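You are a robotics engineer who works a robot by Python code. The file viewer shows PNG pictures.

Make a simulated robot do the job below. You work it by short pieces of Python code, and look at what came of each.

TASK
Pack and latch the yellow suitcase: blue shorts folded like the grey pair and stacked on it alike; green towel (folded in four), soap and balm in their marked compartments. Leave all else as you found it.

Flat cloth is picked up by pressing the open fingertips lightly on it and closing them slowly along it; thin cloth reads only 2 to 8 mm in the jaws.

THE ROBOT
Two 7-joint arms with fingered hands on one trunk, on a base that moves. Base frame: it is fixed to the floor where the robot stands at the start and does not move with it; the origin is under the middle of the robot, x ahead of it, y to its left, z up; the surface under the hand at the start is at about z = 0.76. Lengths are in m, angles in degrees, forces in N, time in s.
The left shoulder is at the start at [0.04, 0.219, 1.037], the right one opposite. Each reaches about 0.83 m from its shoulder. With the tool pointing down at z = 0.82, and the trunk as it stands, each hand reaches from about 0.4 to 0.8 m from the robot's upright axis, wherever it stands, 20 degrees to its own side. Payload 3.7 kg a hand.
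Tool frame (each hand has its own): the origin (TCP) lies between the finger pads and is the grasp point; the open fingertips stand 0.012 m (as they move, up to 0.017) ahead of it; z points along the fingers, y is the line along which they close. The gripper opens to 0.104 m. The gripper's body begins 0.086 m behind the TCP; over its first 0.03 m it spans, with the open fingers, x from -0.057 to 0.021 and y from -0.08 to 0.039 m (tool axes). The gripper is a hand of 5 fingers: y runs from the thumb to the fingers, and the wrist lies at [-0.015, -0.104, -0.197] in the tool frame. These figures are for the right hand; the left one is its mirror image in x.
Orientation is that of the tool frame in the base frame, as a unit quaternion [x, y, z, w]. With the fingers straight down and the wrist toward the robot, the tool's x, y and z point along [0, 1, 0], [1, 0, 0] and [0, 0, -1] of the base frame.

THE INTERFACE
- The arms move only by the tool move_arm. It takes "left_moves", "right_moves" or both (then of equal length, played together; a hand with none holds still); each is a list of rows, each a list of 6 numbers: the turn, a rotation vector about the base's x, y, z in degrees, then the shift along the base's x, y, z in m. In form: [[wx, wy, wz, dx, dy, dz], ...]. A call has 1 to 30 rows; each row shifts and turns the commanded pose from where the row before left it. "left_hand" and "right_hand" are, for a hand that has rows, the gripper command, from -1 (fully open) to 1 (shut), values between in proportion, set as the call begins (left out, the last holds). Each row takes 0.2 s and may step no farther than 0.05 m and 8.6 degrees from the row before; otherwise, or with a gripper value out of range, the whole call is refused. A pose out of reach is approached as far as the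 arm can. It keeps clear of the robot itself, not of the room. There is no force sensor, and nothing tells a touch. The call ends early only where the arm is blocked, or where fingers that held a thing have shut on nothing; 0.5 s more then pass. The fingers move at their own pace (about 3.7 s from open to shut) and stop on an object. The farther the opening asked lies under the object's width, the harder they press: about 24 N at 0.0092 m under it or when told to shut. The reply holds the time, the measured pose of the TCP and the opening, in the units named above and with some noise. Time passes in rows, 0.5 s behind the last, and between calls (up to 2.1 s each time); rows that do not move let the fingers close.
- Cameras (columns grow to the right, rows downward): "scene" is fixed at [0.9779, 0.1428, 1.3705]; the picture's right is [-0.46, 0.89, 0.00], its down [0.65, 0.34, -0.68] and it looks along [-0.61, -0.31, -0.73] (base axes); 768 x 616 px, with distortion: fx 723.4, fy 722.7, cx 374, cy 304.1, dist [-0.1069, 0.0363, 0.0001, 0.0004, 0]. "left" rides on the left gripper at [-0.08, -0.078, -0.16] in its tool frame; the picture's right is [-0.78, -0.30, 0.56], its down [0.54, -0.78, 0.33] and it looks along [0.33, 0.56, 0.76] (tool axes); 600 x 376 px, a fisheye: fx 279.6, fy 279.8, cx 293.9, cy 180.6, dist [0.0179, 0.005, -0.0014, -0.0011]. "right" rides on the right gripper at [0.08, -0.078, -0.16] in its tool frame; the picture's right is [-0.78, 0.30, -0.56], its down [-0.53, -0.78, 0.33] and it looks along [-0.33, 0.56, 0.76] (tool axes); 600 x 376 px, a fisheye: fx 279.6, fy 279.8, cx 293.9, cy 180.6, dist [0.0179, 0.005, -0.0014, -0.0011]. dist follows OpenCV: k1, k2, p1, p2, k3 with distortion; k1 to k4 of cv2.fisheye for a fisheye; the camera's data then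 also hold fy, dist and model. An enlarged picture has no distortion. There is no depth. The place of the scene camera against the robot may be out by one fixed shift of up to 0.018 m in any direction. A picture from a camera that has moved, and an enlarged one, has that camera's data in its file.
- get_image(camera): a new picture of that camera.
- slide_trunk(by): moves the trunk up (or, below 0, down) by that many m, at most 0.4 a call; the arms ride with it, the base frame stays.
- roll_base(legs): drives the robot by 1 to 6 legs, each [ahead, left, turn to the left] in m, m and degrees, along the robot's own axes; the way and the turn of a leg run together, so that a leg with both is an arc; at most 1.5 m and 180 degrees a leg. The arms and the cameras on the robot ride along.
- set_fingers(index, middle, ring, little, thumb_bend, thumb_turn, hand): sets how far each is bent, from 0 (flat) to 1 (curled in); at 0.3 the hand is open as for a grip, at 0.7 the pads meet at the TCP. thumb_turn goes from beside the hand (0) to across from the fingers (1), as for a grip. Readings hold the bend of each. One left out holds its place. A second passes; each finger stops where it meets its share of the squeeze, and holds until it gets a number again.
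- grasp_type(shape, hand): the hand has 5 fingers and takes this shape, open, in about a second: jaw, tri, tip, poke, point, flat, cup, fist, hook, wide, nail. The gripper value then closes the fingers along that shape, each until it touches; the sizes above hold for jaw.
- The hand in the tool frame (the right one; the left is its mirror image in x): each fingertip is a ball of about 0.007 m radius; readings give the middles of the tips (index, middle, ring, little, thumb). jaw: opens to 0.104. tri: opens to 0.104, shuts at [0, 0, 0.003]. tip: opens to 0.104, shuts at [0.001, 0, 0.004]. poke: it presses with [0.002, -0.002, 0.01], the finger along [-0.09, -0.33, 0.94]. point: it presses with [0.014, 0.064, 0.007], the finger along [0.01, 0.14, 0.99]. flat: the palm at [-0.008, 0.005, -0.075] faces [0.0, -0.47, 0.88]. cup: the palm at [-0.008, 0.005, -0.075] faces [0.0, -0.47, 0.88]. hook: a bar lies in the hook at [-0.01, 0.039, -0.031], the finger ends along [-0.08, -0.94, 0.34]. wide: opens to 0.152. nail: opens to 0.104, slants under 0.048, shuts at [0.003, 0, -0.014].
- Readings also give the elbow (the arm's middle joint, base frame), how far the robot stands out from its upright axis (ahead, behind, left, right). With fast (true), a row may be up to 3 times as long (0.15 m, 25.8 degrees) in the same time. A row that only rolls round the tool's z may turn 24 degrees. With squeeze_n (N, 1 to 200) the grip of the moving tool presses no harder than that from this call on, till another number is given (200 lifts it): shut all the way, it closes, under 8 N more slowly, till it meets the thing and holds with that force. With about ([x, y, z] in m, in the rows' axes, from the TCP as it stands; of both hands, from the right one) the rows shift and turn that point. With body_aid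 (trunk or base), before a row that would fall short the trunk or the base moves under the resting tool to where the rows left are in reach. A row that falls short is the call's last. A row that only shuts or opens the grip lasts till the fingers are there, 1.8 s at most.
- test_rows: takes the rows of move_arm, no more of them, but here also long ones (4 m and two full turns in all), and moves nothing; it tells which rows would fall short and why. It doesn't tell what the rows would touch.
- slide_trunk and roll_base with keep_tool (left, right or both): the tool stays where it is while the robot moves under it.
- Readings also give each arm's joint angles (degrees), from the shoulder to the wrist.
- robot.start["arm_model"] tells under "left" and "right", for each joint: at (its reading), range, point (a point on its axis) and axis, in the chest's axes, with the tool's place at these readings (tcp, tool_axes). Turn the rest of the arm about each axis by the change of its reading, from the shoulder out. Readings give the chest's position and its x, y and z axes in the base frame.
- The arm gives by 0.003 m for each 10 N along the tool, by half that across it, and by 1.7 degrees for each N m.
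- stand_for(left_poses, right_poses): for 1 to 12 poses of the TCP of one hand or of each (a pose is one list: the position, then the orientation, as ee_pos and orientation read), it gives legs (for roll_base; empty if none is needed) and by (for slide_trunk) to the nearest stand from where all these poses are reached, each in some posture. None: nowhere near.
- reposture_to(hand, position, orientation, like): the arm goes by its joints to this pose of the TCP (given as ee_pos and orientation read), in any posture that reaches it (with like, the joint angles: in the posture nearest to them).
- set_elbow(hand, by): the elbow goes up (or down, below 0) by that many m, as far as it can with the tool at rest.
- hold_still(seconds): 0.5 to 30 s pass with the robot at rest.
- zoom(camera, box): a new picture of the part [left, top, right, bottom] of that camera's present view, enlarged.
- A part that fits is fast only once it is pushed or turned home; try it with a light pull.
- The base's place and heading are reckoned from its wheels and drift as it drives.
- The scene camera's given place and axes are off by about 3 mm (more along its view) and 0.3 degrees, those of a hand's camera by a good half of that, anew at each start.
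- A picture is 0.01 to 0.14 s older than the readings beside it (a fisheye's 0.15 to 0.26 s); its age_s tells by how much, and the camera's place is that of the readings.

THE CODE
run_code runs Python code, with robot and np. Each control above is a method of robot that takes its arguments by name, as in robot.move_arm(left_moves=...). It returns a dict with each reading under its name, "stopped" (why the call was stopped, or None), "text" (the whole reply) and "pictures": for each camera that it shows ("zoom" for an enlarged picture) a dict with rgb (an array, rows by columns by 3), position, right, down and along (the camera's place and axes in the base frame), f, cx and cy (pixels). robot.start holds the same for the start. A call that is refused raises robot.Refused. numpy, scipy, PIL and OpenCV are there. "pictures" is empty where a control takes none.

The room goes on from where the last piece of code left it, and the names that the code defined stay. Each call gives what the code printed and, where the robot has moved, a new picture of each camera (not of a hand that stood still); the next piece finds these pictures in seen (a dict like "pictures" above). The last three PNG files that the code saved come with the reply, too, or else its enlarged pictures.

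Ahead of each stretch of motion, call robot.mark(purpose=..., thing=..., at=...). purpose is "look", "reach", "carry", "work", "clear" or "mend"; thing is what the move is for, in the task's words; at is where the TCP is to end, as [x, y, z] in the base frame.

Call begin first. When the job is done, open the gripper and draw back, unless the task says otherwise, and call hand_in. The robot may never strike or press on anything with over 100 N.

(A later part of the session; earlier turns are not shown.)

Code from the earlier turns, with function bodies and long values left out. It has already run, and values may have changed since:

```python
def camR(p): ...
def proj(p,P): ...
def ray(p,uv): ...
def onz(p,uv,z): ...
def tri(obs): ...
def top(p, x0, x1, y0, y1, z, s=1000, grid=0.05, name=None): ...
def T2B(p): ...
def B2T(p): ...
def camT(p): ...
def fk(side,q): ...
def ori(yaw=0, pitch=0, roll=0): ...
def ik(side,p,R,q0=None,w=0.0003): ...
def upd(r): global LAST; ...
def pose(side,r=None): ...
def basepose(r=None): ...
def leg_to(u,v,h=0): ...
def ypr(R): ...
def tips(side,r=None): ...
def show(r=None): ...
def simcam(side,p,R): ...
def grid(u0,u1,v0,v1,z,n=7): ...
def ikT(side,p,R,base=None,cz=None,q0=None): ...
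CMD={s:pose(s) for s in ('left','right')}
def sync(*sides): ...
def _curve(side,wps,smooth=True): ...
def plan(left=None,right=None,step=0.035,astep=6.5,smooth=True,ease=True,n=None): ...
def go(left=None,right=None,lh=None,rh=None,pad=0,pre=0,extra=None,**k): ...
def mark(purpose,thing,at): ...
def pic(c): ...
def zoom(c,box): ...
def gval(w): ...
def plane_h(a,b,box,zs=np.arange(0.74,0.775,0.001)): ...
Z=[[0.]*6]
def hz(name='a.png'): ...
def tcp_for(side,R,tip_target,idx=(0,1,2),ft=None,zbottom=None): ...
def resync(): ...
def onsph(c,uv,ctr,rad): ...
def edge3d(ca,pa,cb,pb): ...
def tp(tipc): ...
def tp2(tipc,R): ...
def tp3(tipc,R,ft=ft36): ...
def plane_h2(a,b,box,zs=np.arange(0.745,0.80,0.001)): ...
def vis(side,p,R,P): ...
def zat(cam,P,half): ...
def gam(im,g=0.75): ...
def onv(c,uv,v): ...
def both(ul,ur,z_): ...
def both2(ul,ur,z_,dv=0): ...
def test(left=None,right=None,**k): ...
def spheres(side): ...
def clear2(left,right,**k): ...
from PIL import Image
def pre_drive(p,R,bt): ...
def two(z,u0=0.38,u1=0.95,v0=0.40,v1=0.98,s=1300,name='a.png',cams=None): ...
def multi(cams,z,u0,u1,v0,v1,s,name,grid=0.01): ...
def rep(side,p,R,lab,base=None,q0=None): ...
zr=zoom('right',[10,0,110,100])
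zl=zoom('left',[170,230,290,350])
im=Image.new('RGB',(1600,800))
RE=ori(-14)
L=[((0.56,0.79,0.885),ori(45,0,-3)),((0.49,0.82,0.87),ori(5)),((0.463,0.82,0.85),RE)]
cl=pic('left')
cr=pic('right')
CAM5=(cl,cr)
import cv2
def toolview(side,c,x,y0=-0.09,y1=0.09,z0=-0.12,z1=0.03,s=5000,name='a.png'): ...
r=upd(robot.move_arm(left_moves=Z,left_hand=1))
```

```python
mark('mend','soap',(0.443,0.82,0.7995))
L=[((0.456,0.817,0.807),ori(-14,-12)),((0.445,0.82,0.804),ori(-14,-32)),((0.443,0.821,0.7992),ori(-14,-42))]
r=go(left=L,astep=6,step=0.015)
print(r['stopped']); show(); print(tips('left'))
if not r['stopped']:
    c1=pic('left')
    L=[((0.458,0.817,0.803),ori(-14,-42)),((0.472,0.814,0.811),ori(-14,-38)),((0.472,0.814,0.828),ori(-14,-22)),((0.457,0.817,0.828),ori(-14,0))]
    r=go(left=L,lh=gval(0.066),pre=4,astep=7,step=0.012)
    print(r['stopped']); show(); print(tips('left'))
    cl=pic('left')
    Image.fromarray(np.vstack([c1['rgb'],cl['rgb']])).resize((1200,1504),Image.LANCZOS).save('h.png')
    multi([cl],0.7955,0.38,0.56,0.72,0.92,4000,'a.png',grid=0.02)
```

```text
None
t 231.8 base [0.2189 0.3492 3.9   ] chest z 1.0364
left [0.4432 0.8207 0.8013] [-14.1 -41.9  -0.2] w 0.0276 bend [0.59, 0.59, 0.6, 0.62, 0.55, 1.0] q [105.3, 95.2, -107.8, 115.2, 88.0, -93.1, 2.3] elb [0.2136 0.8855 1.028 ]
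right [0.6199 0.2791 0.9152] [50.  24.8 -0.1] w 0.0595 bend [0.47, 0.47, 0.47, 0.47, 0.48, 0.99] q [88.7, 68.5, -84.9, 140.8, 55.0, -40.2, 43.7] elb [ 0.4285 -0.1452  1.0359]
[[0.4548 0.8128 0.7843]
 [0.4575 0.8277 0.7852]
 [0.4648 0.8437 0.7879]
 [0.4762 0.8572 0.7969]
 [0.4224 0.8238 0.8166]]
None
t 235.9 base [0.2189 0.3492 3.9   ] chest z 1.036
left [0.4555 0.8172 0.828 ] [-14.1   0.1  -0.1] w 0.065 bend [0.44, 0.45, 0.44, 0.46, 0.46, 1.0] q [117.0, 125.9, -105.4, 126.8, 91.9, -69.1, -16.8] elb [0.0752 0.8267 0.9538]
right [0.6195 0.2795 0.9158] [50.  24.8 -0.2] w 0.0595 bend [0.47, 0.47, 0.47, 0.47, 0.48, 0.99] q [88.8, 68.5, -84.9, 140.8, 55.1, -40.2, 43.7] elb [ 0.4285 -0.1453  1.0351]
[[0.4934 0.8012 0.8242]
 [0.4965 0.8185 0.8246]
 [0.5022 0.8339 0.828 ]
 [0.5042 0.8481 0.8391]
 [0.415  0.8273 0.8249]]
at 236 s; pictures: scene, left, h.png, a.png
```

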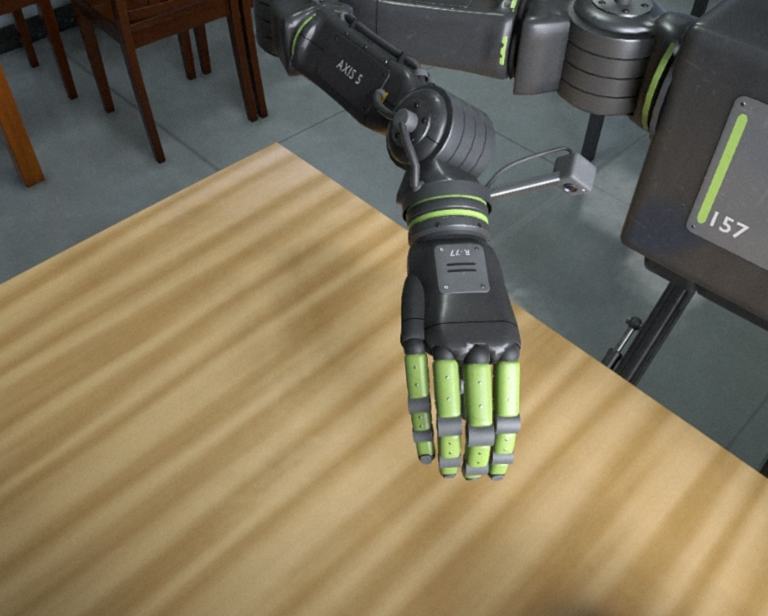

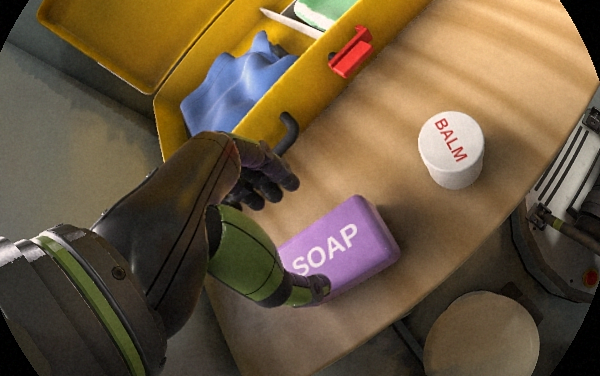

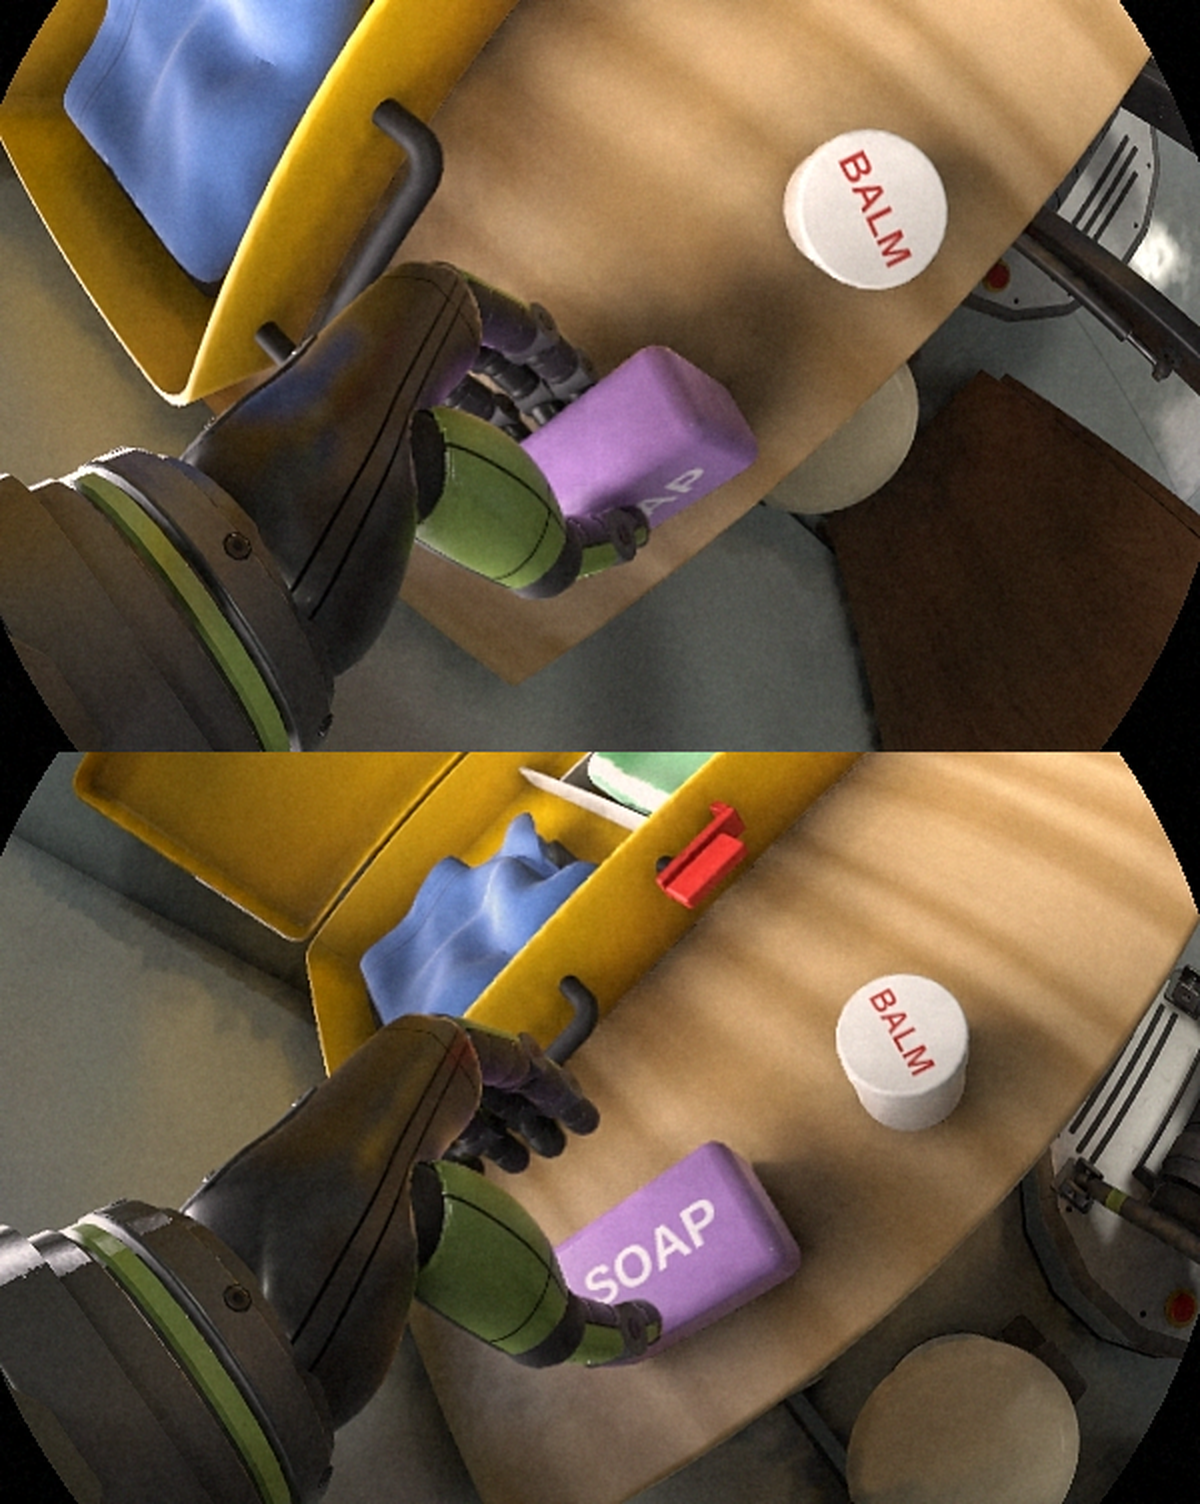

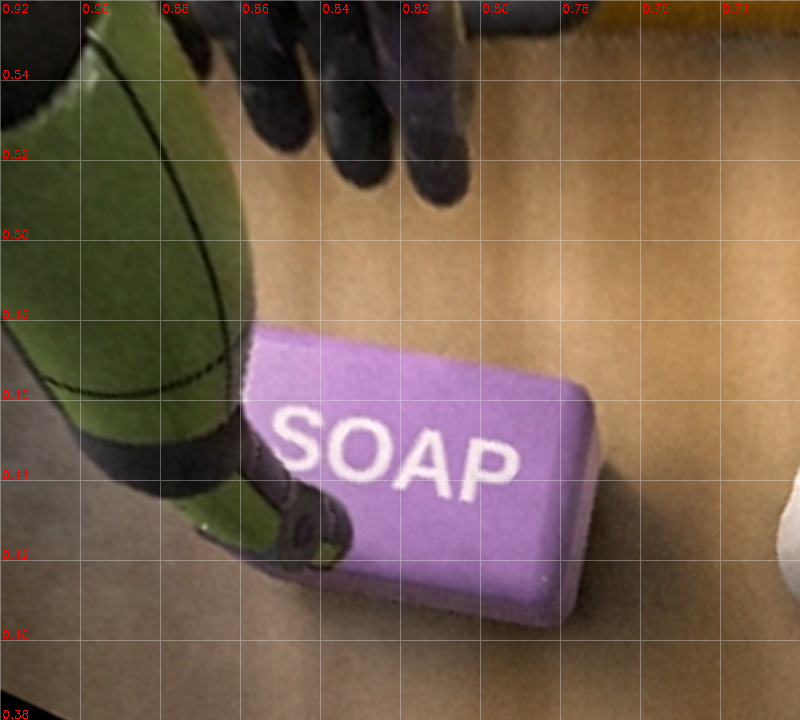

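```python
RE=ori(-10.5)
mark('reach','soap',(0.4455,0.8165,0.7845))
r=go(left=[((0.448,0.8165,0.811),RE),((0.4458,0.8165,0.7845),RE)],lh=gval(0.078),step=0.012)
r=upd(robot.move_arm(left_moves=Z,left_hand=1)); print(r['stopped']); show(); print(tips('left'))
c1=pic('left'); z1=zoom('left',[220,130,400,330]); P1_=pose('left')
mark('carry','soap',(0.81,0.60,0.814))
r=go(left=[((0.449,0.815,0.815),RE)],step=0.012); print(r['stopped']); show(); print(tips('left'))
z2=zoom('left',[220,130,400,330])
Image.fromarray(np.hstack([z1['rgb'],z2['rgb']])).save('z.png')
```

```text
None
t 238.9 base [0.2189 0.3492 3.9   ] chest z 1.0344
left [0.4443 0.8166 0.7848] [-10.7   0.1  -0.2] w 0.0504 bend [0.48, 0.49, 0.49, 0.52, 0.54, 1.0] q [115.6, 130.4, -112.3, 128.0, 86.0, -62.5, -16.6] elb [0.0567 0.8106 0.9452]
right [0.6194 0.2794 0.9157] [50.  24.8 -0.2] w 0.0595 bend [0.47, 0.47, 0.47, 0.47, 0.48, 0.99] q [89.0, 68.5, -84.8, 140.8, 55.5, -40.3, 43.6] elb [ 0.4284 -0.145   1.0337]
[[0.4772 0.8056 0.7809]
 [0.4812 0.8222 0.7811]
 [0.4833 0.8378 0.7851]
 [0.4857 0.8518 0.796 ]
 [0.4117 0.8215 0.7813]]
None
t 240.2 base [0.2189 0.3492 3.9   ] chest z 1.0344
left [0.4477 0.8152 0.815 ] [-10.7   0.1  -0.2] w 0.0496 bend [0.49, 0.49, 0.5, 0.52, 0.54, 1.0] q [114.9, 128.5, -106.1, 128.9, 89.1, -66.2, -13.9] elb [0.0623 0.8181 0.953 ]
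right [0.6194 0.2796 0.9157] [50.  24.8 -0.2] w 0.0595 bend [0.47, 0.47, 0.47, 0.47, 0.48, 0.99] q [89.0, 68.5, -84.8, 140.8, 55.5, -40.3, 43.6] elb [ 0.4284 -0.145   1.0337]
[[0.4807 0.8042 0.8111]
 [0.4837 0.8197 0.8109]
 [0.4867 0.8363 0.8153]
 [0.4877 0.85   0.8267]
 [0.4152 0.8201 0.8115]]
at 240 s; pictures: scene, left, z.png
```

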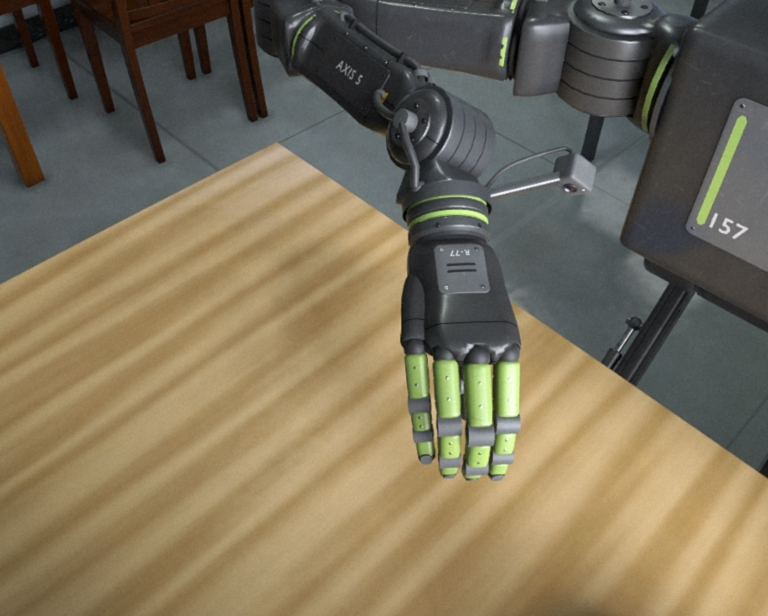

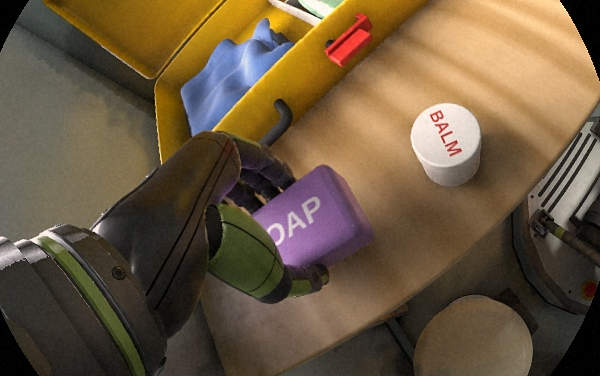

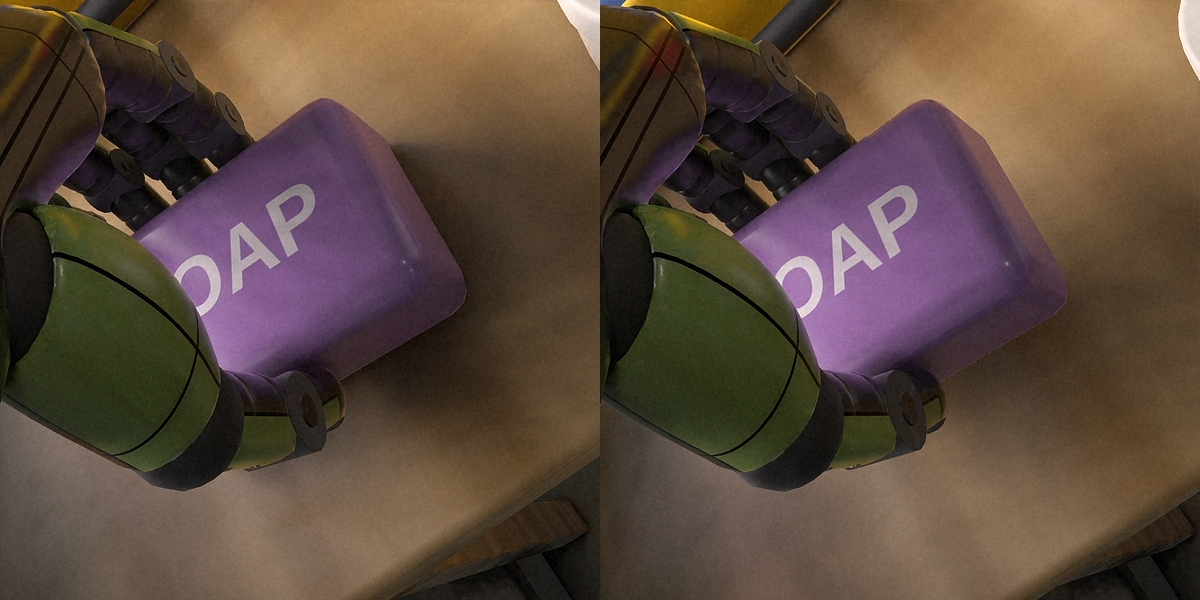

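```python
RP_=ori(0,15)
L=[((0.475,0.80,0.868),ori(-10,2)),((0.56,0.75,0.888),ori(-7,6)),((0.72,0.655,0.885),ori(-2,12)),((0.795,0.605,0.868),RP_),((0.803,0.60,0.852),RP_)]
t=test(left=L+[((0.81,0.60,0.814),RP_)])
r=go(left=L,step=0.03)
print(r['stopped']); show(); print(tips('left'))
cl=pic('left'); cr=pic('right')
Image.fromarray(np.vstack([cl['rgb'],cr['rgb']])).resize((1200,1504),Image.LANCZOS).save('h.png')
multi([cl],0.793,0.72,0.92,0.44,0.72,4000,'a.png',grid=0.02)
multi([cl],0.833,0.72,0.92,0.44,0.72,4000,'b.png',grid=0.02)
```

```text
test: every row is in reach
None
t 244.7 base [0.2189 0.3492 3.9   ] chest z 1.0342
left [0.8014 0.6007 0.8528] [-0.  15.  -0.1] w 0.0489 bend [0.49, 0.49, 0.5, 0.52, 0.55, 1.0] q [102.3, 50.2, -109.6, 103.9, 45.7, -49.9, 71.3] elb [0.4405 0.8153 1.075 ]
right [0.621  0.2789 0.9148] [50.  24.8 -0.1] w 0.0595 bend [0.47, 0.47, 0.47, 0.47, 0.48, 0.99] q [89.1, 68.5, -84.7, 140.8, 55.6, -40.4, 43.6] elb [ 0.4276 -0.1455  1.034 ]
[[0.8356 0.5945 0.8578]
 [0.835  0.6114 0.8578]
 [0.8348 0.6283 0.8609]
 [0.8295 0.6436 0.8737]
 [0.7676 0.6018 0.8413]]
at 245 s; pictures: scene, left, h.png, a.png, b.png
```

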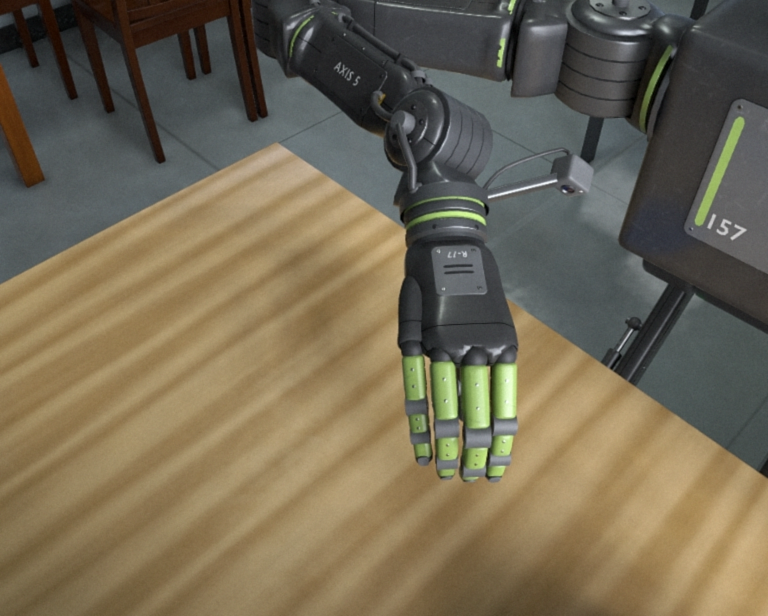

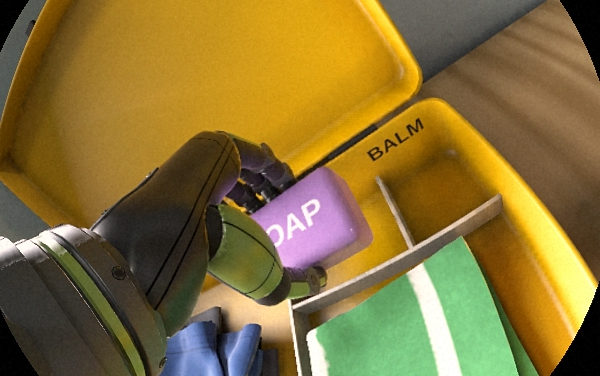

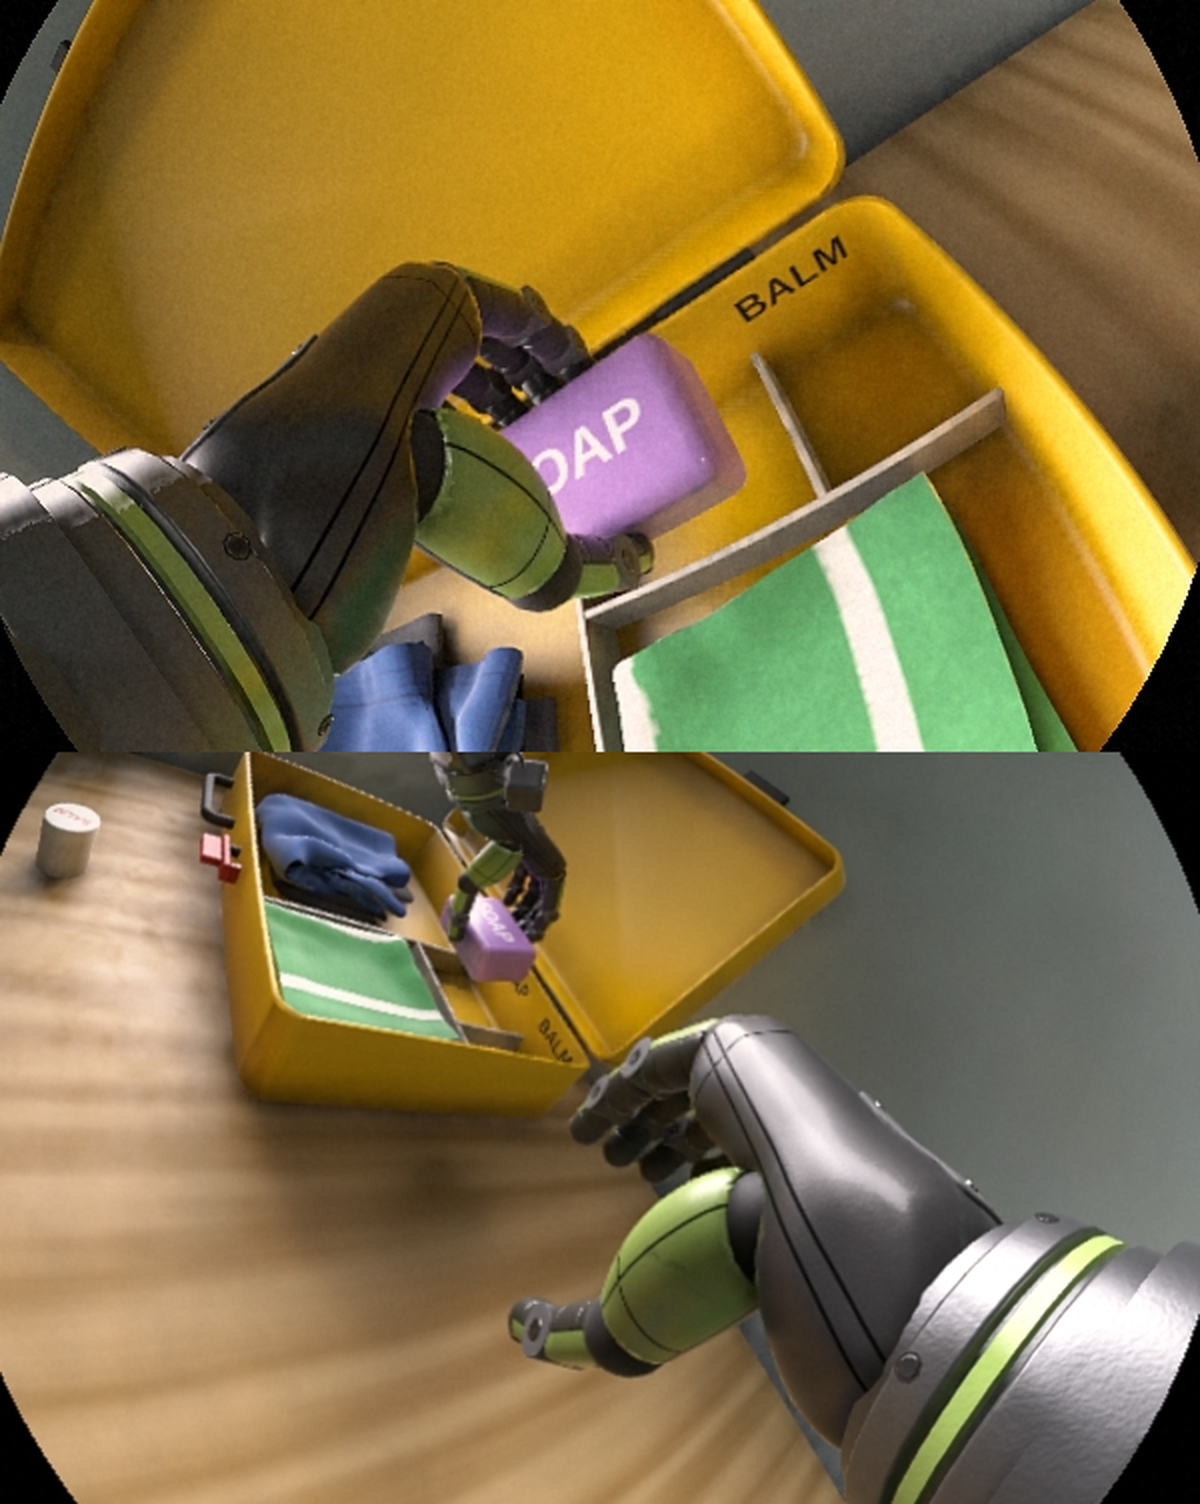

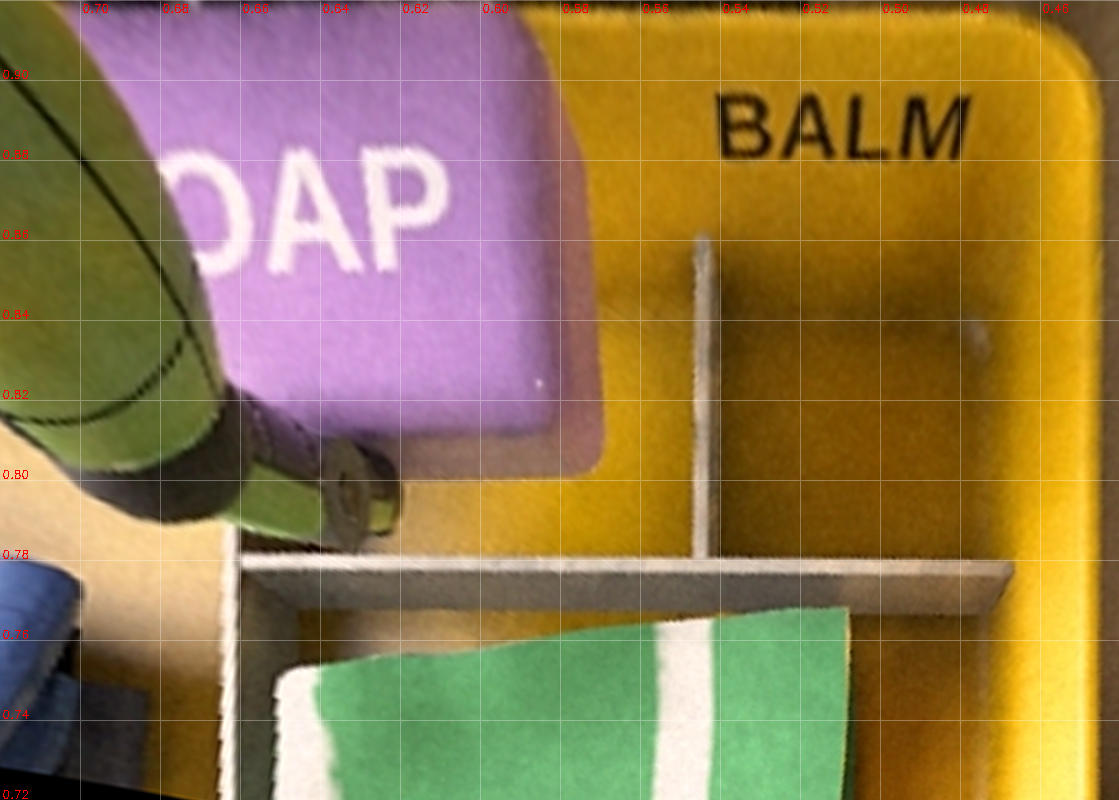

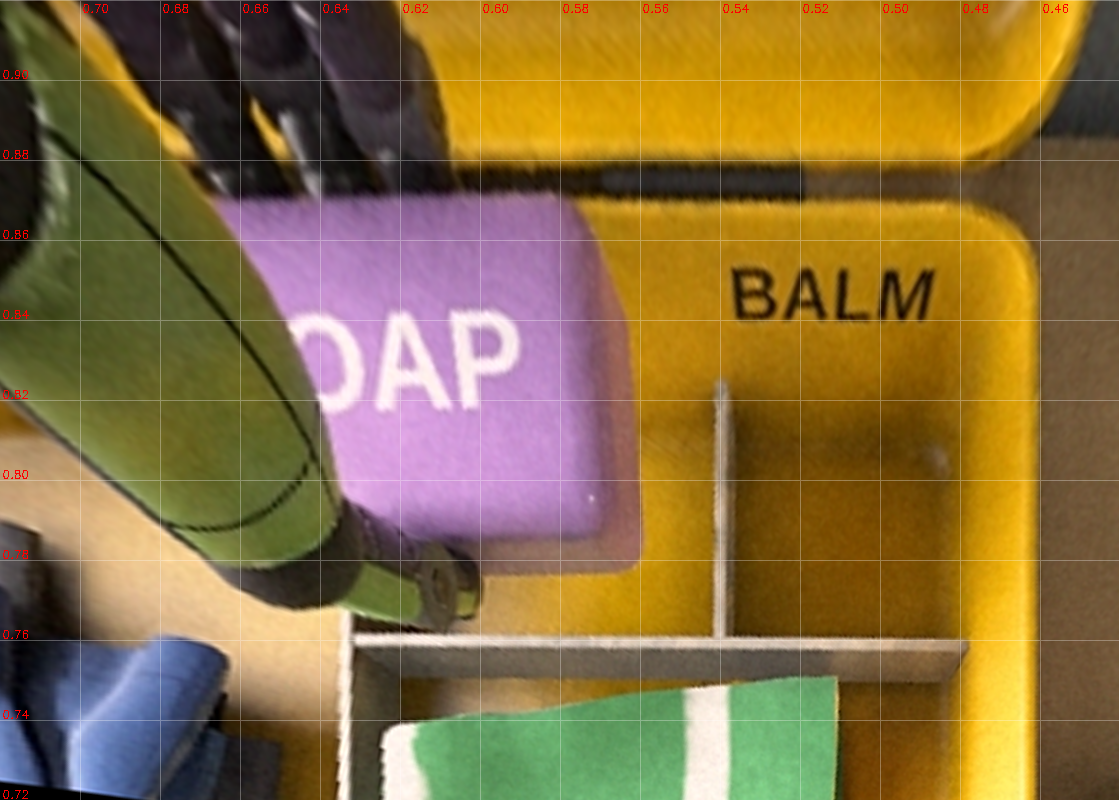

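```python
CAM6=(cl,cr)
RP_=ori(0,11)
r=go(left=[((0.812,0.599,0.83),ori(0,13)),((0.8145,0.599,0.8072),RP_)],step=0.011)
print(r['stopped']); show(); print(tips('left'))
z1=zoom('left',[210,130,430,350]); z2=zoom('right',[200,60,310,170])
Image.fromarray(np.hstack([z1['rgb'],z2['rgb']])).save('z.png')
```

```text
None
t 246.4 base [0.2189 0.3492 3.9   ] chest z 1.0342
left [0.8126 0.5994 0.8072] [-0.1 11.  -0.1] w 0.0489 bend [0.49, 0.5, 0.5, 0.52, 0.55, 1.0] q [97.4, 46.6, -110.1, 97.4, 47.1, -47.1, 69.5] elb [0.4576 0.8022 1.0579]
right [0.621  0.2789 0.9148] [50.  24.8 -0.1] w 0.0595 bend [0.47, 0.47, 0.47, 0.47, 0.48, 0.99] q [89.1, 68.5, -84.7, 140.9, 55.6, -40.4, 43.6] elb [ 0.4276 -0.1455  1.034 ]
[[0.847  0.5931 0.8099]
 [0.8464 0.61   0.8099]
 [0.8445 0.6277 0.8137]
 [0.8425 0.6415 0.8256]
 [0.7791 0.5984 0.7975]]
at 246 s; pictures: scene, left, z.png
```

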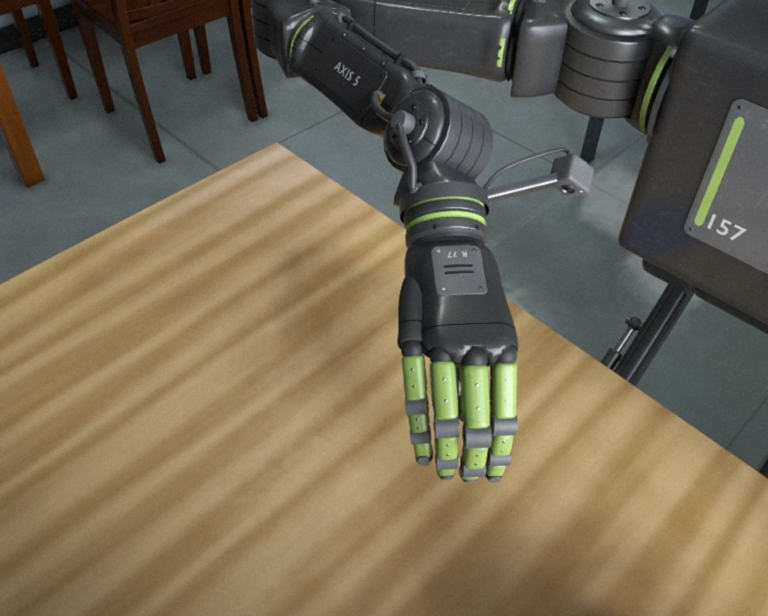

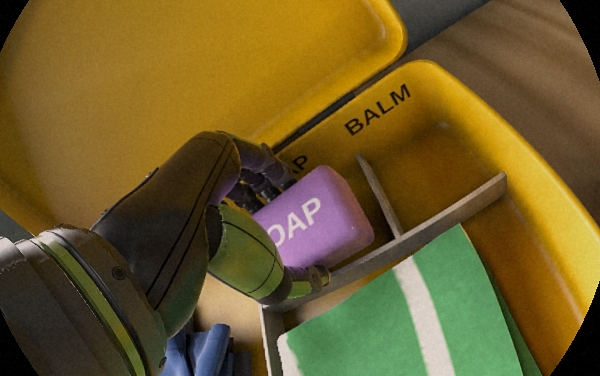

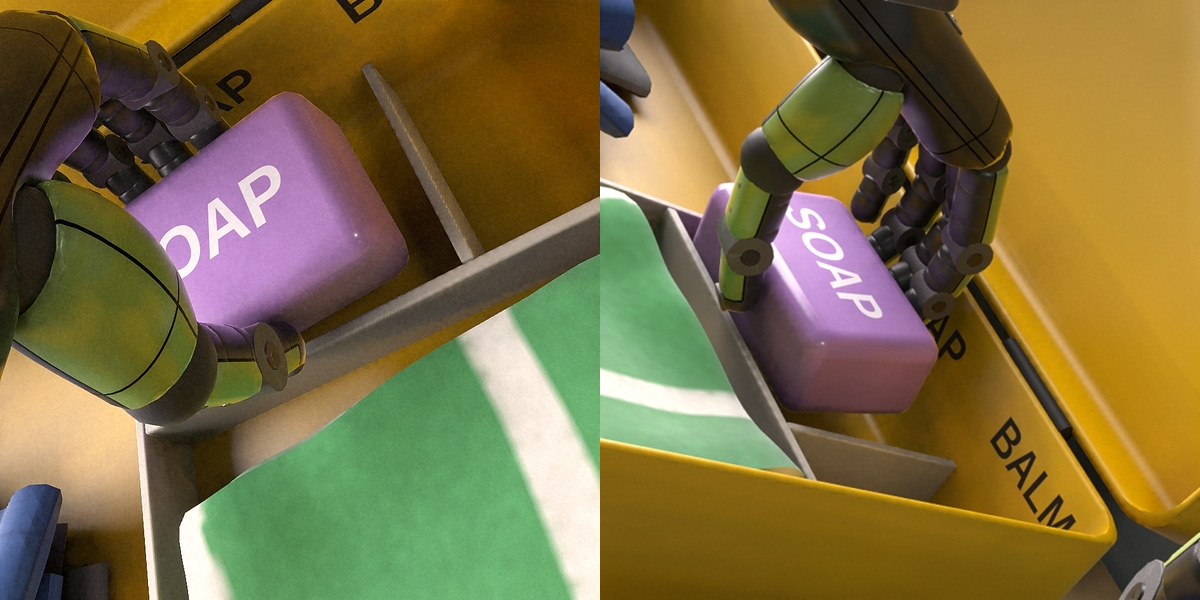

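```python
mark('clear','soap',(0.795,0.60,0.865))
r=go(left=[((0.811,0.599,0.825),RP_),((0.795,0.602,0.865),RP_)],lh=gval(0.061),pre=4,step=0.02)
print(r['stopped']); show()
cl=pic('left')
multi([cl],0.80,0.72,0.92,0.44,0.72,3500,'a.png',grid=0.02)
multi([CAM5[0]],0.805,0.38,0.49,0.64,0.76,4500,'b.png',grid=0.02)
```

```text
None
t 249.0 base [0.2189 0.3492 3.9   ] chest z 1.0349
left [0.7929 0.603  0.8656] [ 0.1 11.1 -0. ] w 0.0618 bend [0.46, 0.47, 0.46, 0.47, 0.46, 1.0] q [105.1, 50.2, -109.4, 103.1, 54.4, -52.0, 65.4] elb [0.4384 0.8145 1.0859]
right [0.6211 0.2788 0.9147] [50.  24.8 -0.1] w 0.0595 bend [0.47, 0.47, 0.47, 0.47, 0.48, 0.99] q [88.9, 68.5, -84.8, 140.8, 55.3, -40.3, 43.6] elb [ 0.4275 -0.1454  1.035 ]
at 249 s; pictures: scene, left, a.png, b.png
```

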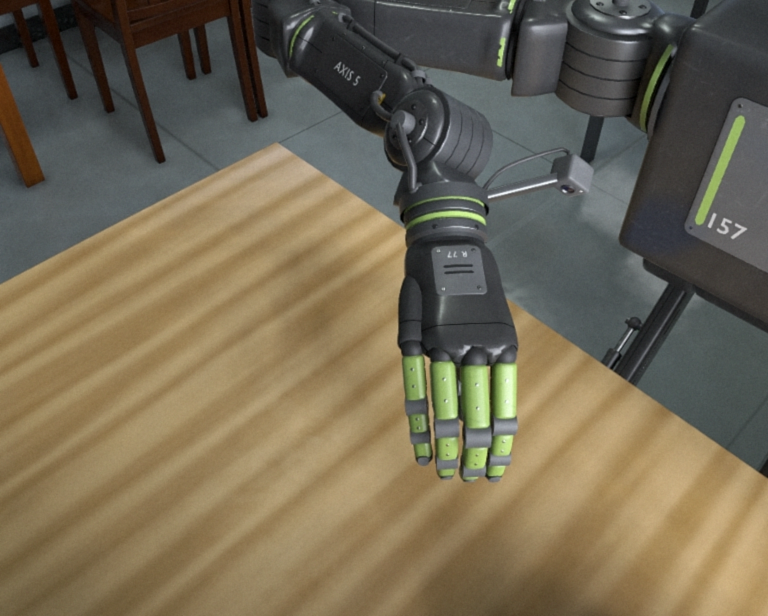

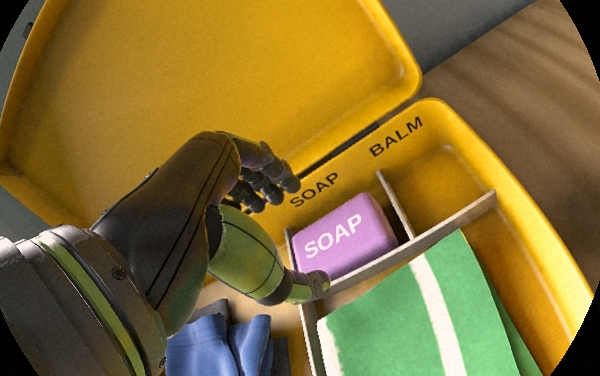

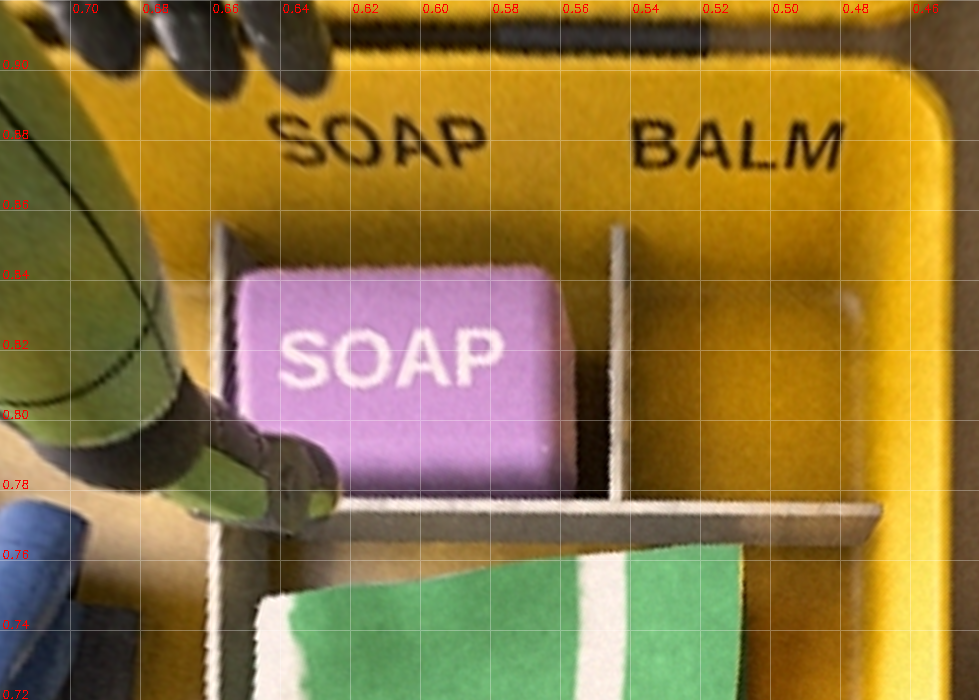

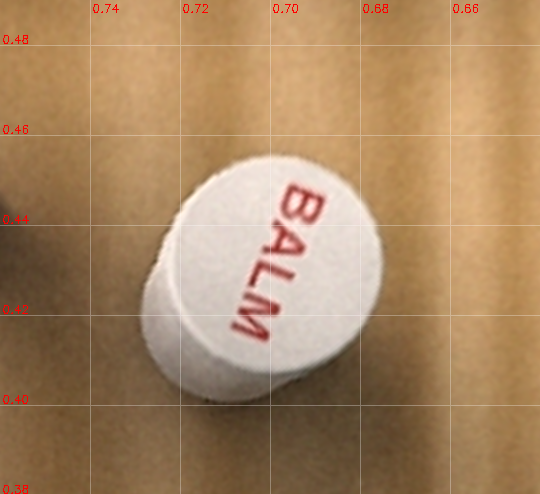

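```python
RB=ori(-65)
L=[((0.70,0.64,0.885),ori(-15,8)),((0.53,0.69,0.88),ori(-48,2)),((0.44,0.698,0.85),ori(-62)),((0.4288,0.698,0.828),RB)]
t=test(left=L+[((0.4288,0.698,0.793),RB),((0.46,0.69,0.88),RB),((0.62,0.62,0.89),ori(-10)),((0.80,0.515,0.87),ori(45)),((0.81,0.509,0.801),ori(45))])
mark('reach','balm',(0.4288,0.698,0.793))
r=go(left=L,lh=gval(0.072),astep=7)
print(r['stopped']); show(); print(tips('left'))
cl=pic('left')
multi([cl],0.805,0.38,0.49,0.64,0.76,4500,'b.png',grid=0.02)
```

```text
test: every row is in reach
None
t 252.7 base [0.2189 0.3492 3.9   ] chest z 1.0361
left [0.4279 0.6989 0.8283] [-65.    0.3  -0.2] w 0.0716 bend [0.42, 0.42, 0.43, 0.43, 0.43, 0.99] q [117.7, 116.9, -111.1, 133.5, 112.6, -77.2, -51.1] elb [0.1142 0.8519 0.9711]
right [0.6196 0.2795 0.9154] [50.  24.8 -0.2] w 0.0595 bend [0.47, 0.47, 0.47, 0.47, 0.48, 0.99] q [88.7, 68.5, -84.9, 140.8, 55.0, -40.2, 43.7] elb [ 0.4287 -0.1454  1.0351]
[[0.4408 0.6574 0.8246]
 [0.4562 0.6642 0.8239]
 [0.4714 0.6712 0.8279]
 [0.4854 0.6766 0.8421]
 [0.4097 0.7381 0.8244]]
at 253 s; pictures: scene, left, b.png
```

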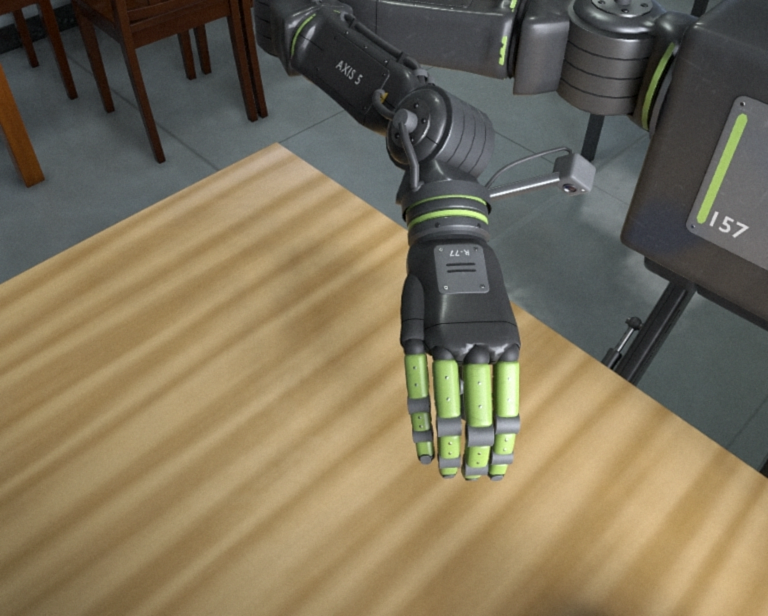

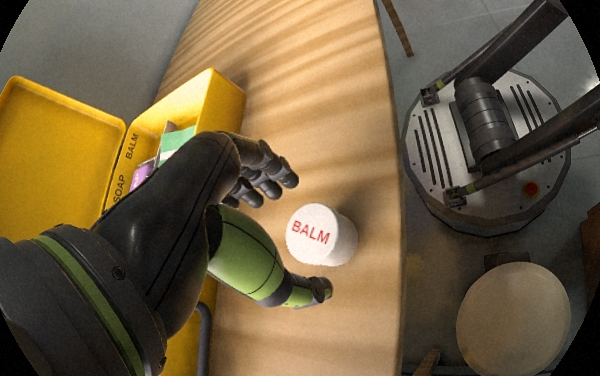

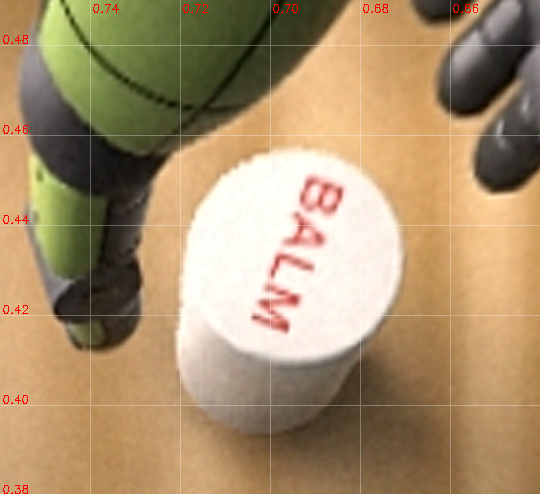

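```python
r=go(left=[((0.4295,0.6925,0.81),RB),((0.4295,0.692,0.792),RB)],step=0.012)
r=upd(robot.move_arm(left_moves=Z,left_hand=1)); print(r['stopped']); show(); print(tips('left'))
z1=zoom('left',[220,130,400,330]); PB0=pose('left')
mark('carry','balm',(0.81,0.509,0.801))
r=go(left=[((0.435,0.692,0.822),RB)],step=0.012); print(r['stopped']); show(); print(tips('left'))
z2=zoom('left',[220,130,400,330])
Image.fromarray(np.hstack([z1['rgb'],z2['rgb']])).save('z.png')
p,R=pose('left'); multi([z2],p[2]+0.805-PB0[0][2],0.38,0.49,0.64,0.76,4500,'b.png',grid=0.02)
```

```text
None
t 256.1 base [0.2189 0.3492 3.9   ] chest z 1.0361
left [0.4281 0.6927 0.7915] [-65.    0.4  -0.3] w 0.0379 bend [0.55, 0.53, 0.59, 0.6, 0.55, 1.0] q [114.6, 117.0, -117.7, 133.6, 108.0, -70.2, -54.3] elb [0.1102 0.8516 0.9749]
right [0.6196 0.2796 0.9154] [50.  24.8 -0.2] w 0.0595 bend [0.47, 0.47, 0.47, 0.47, 0.48, 0.99] q [88.7, 68.5, -84.9, 140.8, 55.0, -40.2, 43.7] elb [ 0.4287 -0.1454  1.0351]
[[0.4348 0.6659 0.7873]
 [0.4506 0.6711 0.7876]
 [0.463  0.6849 0.7913]
 [0.4767 0.6893 0.803 ]
 [0.4171 0.7183 0.7881]]
None
t 257.2 base [0.2189 0.3492 3.9   ] chest z 1.0343
left [0.434  0.6923 0.8222] [-64.8   0.3  -0.2] w 0.0367 bend [0.56, 0.54, 0.61, 0.6, 0.55, 1.0] q [116.7, 115.3, -112.2, 133.9, 111.7, -74.6, -50.2] elb [0.1201 0.8561 0.9751]
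right [0.6198 0.2796 0.9155] [50.  24.8 -0.2] w 0.0595 bend [0.47, 0.47, 0.47, 0.47, 0.48, 0.99] q [89.0, 68.5, -84.8, 140.8, 55.5, -40.3, 43.6] elb [ 0.4287 -0.1454  1.0351]
[[0.4387 0.6671 0.8179]
 [0.4563 0.6718 0.8186]
 [0.4661 0.6869 0.8221]
 [0.481  0.6901 0.8338]
 [0.4229 0.7178 0.8188]]
at 257 s; pictures: scene, left, z.png, b.png
```

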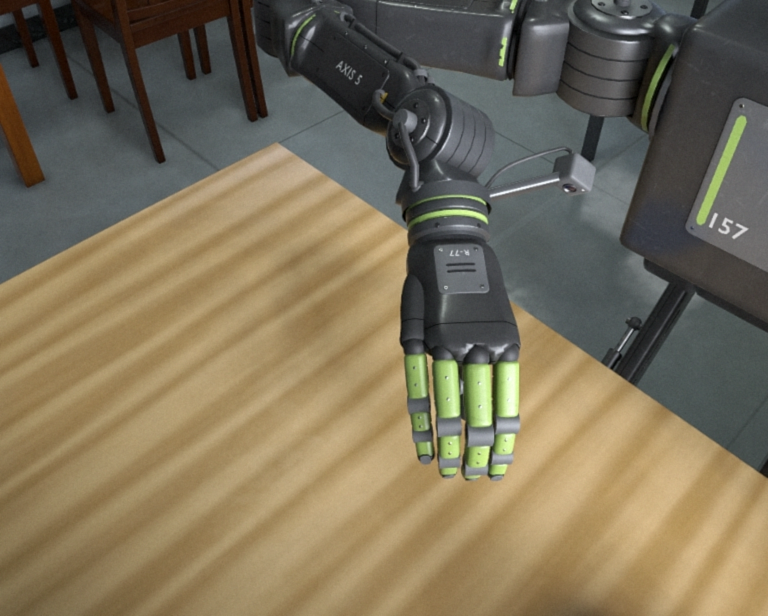

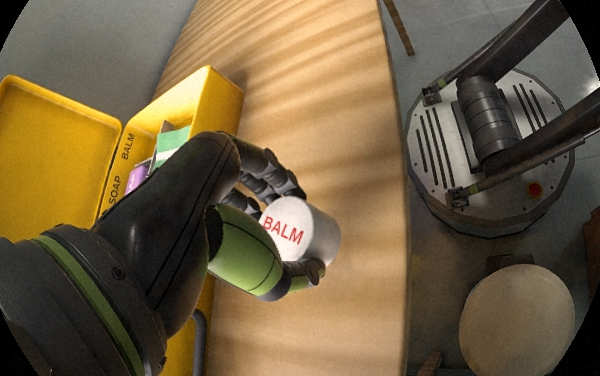

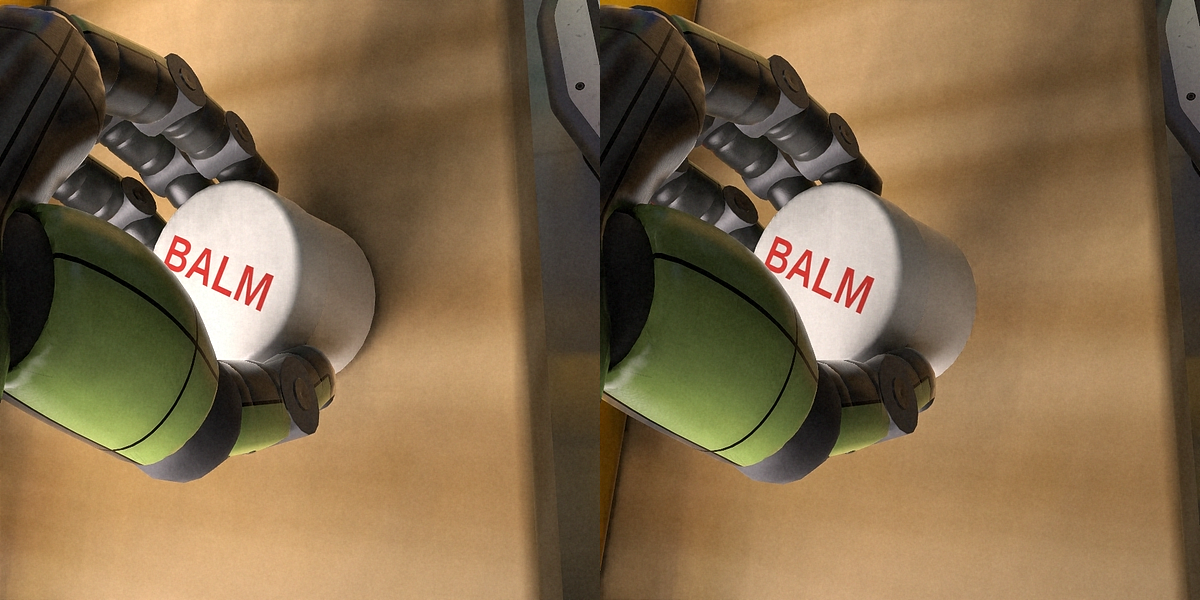

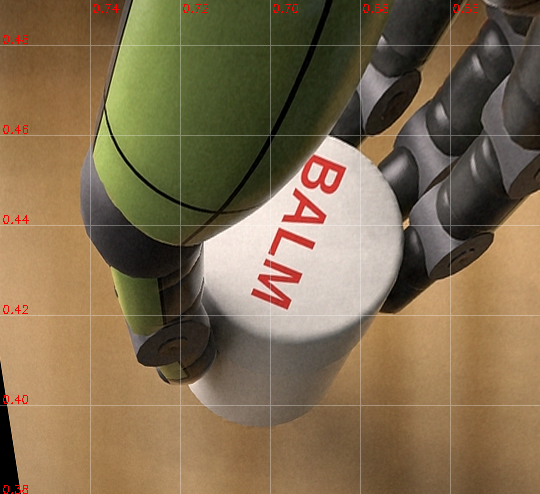

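```python
RP_=ori(45,0,-6)
L=[((0.475,0.685,0.875),ori(-55)),((0.60,0.63,0.89),ori(-18)),((0.75,0.545,0.885),ori(25,0,-4)),((0.808,0.512,0.862),RP_),((0.813,0.51,0.845),RP_)]
clear2(L,[CMD['right']]*5,astep=7)
t=test(left=L+[((0.814,0.509,0.802),RP_)])
r=go(left=L,astep=7,step=0.03)
print(r['stopped']); show(); print(tips('left'))
cl=pic('left'); cr=pic('right')
Image.fromarray(np.vstack([cl['rgb'],cr['rgb']])).resize((1200,1504),Image.LANCZOS).save('h.png')
multi([cl],0.789,0.72,0.92,0.42,0.70,4000,'a.png',grid=0.02)
multi([cl],0.833,0.72,0.92,0.42,0.70,4000,'b.png',grid=0.02)
```

```text
18 rows, clearance [0.364 0.353 0.338 0.325 0.311 0.298 0.286 0.277 0.268 0.236 0.205 0.178 0.157 0.144 0.14  0.143 0.141 0.127 0.12 ]
test: every row is in reach
None
t 262.0 base [0.2189 0.3492 3.9   ] chest z 1.0351
left [0.812  0.5107 0.8458] [44.9  0.1 -6.2] w 0.0355 bend [0.56, 0.54, 0.61, 0.6, 0.55, 1.0] q [102.5, 21.8, -107.6, 84.5, 65.0, -82.3, 109.1] elb [0.5317 0.6899 1.095 ]
right [0.6211 0.2781 0.9146] [50.  24.8 -0.1] w 0.0595 bend [0.47, 0.47, 0.47, 0.47, 0.48, 0.99] q [88.9, 68.5, -84.8, 140.9, 55.3, -40.3, 43.7] elb [ 0.4279 -0.1465  1.0351]
[[0.8342 0.5241 0.8423]
 [0.8238 0.5378 0.8411]
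 [0.8064 0.5427 0.8428]
 [0.7976 0.5564 0.853 ]
 [0.7921 0.4887 0.8426]]
at 262 s; pictures: scene, left, h.png, a.png, b.png
```

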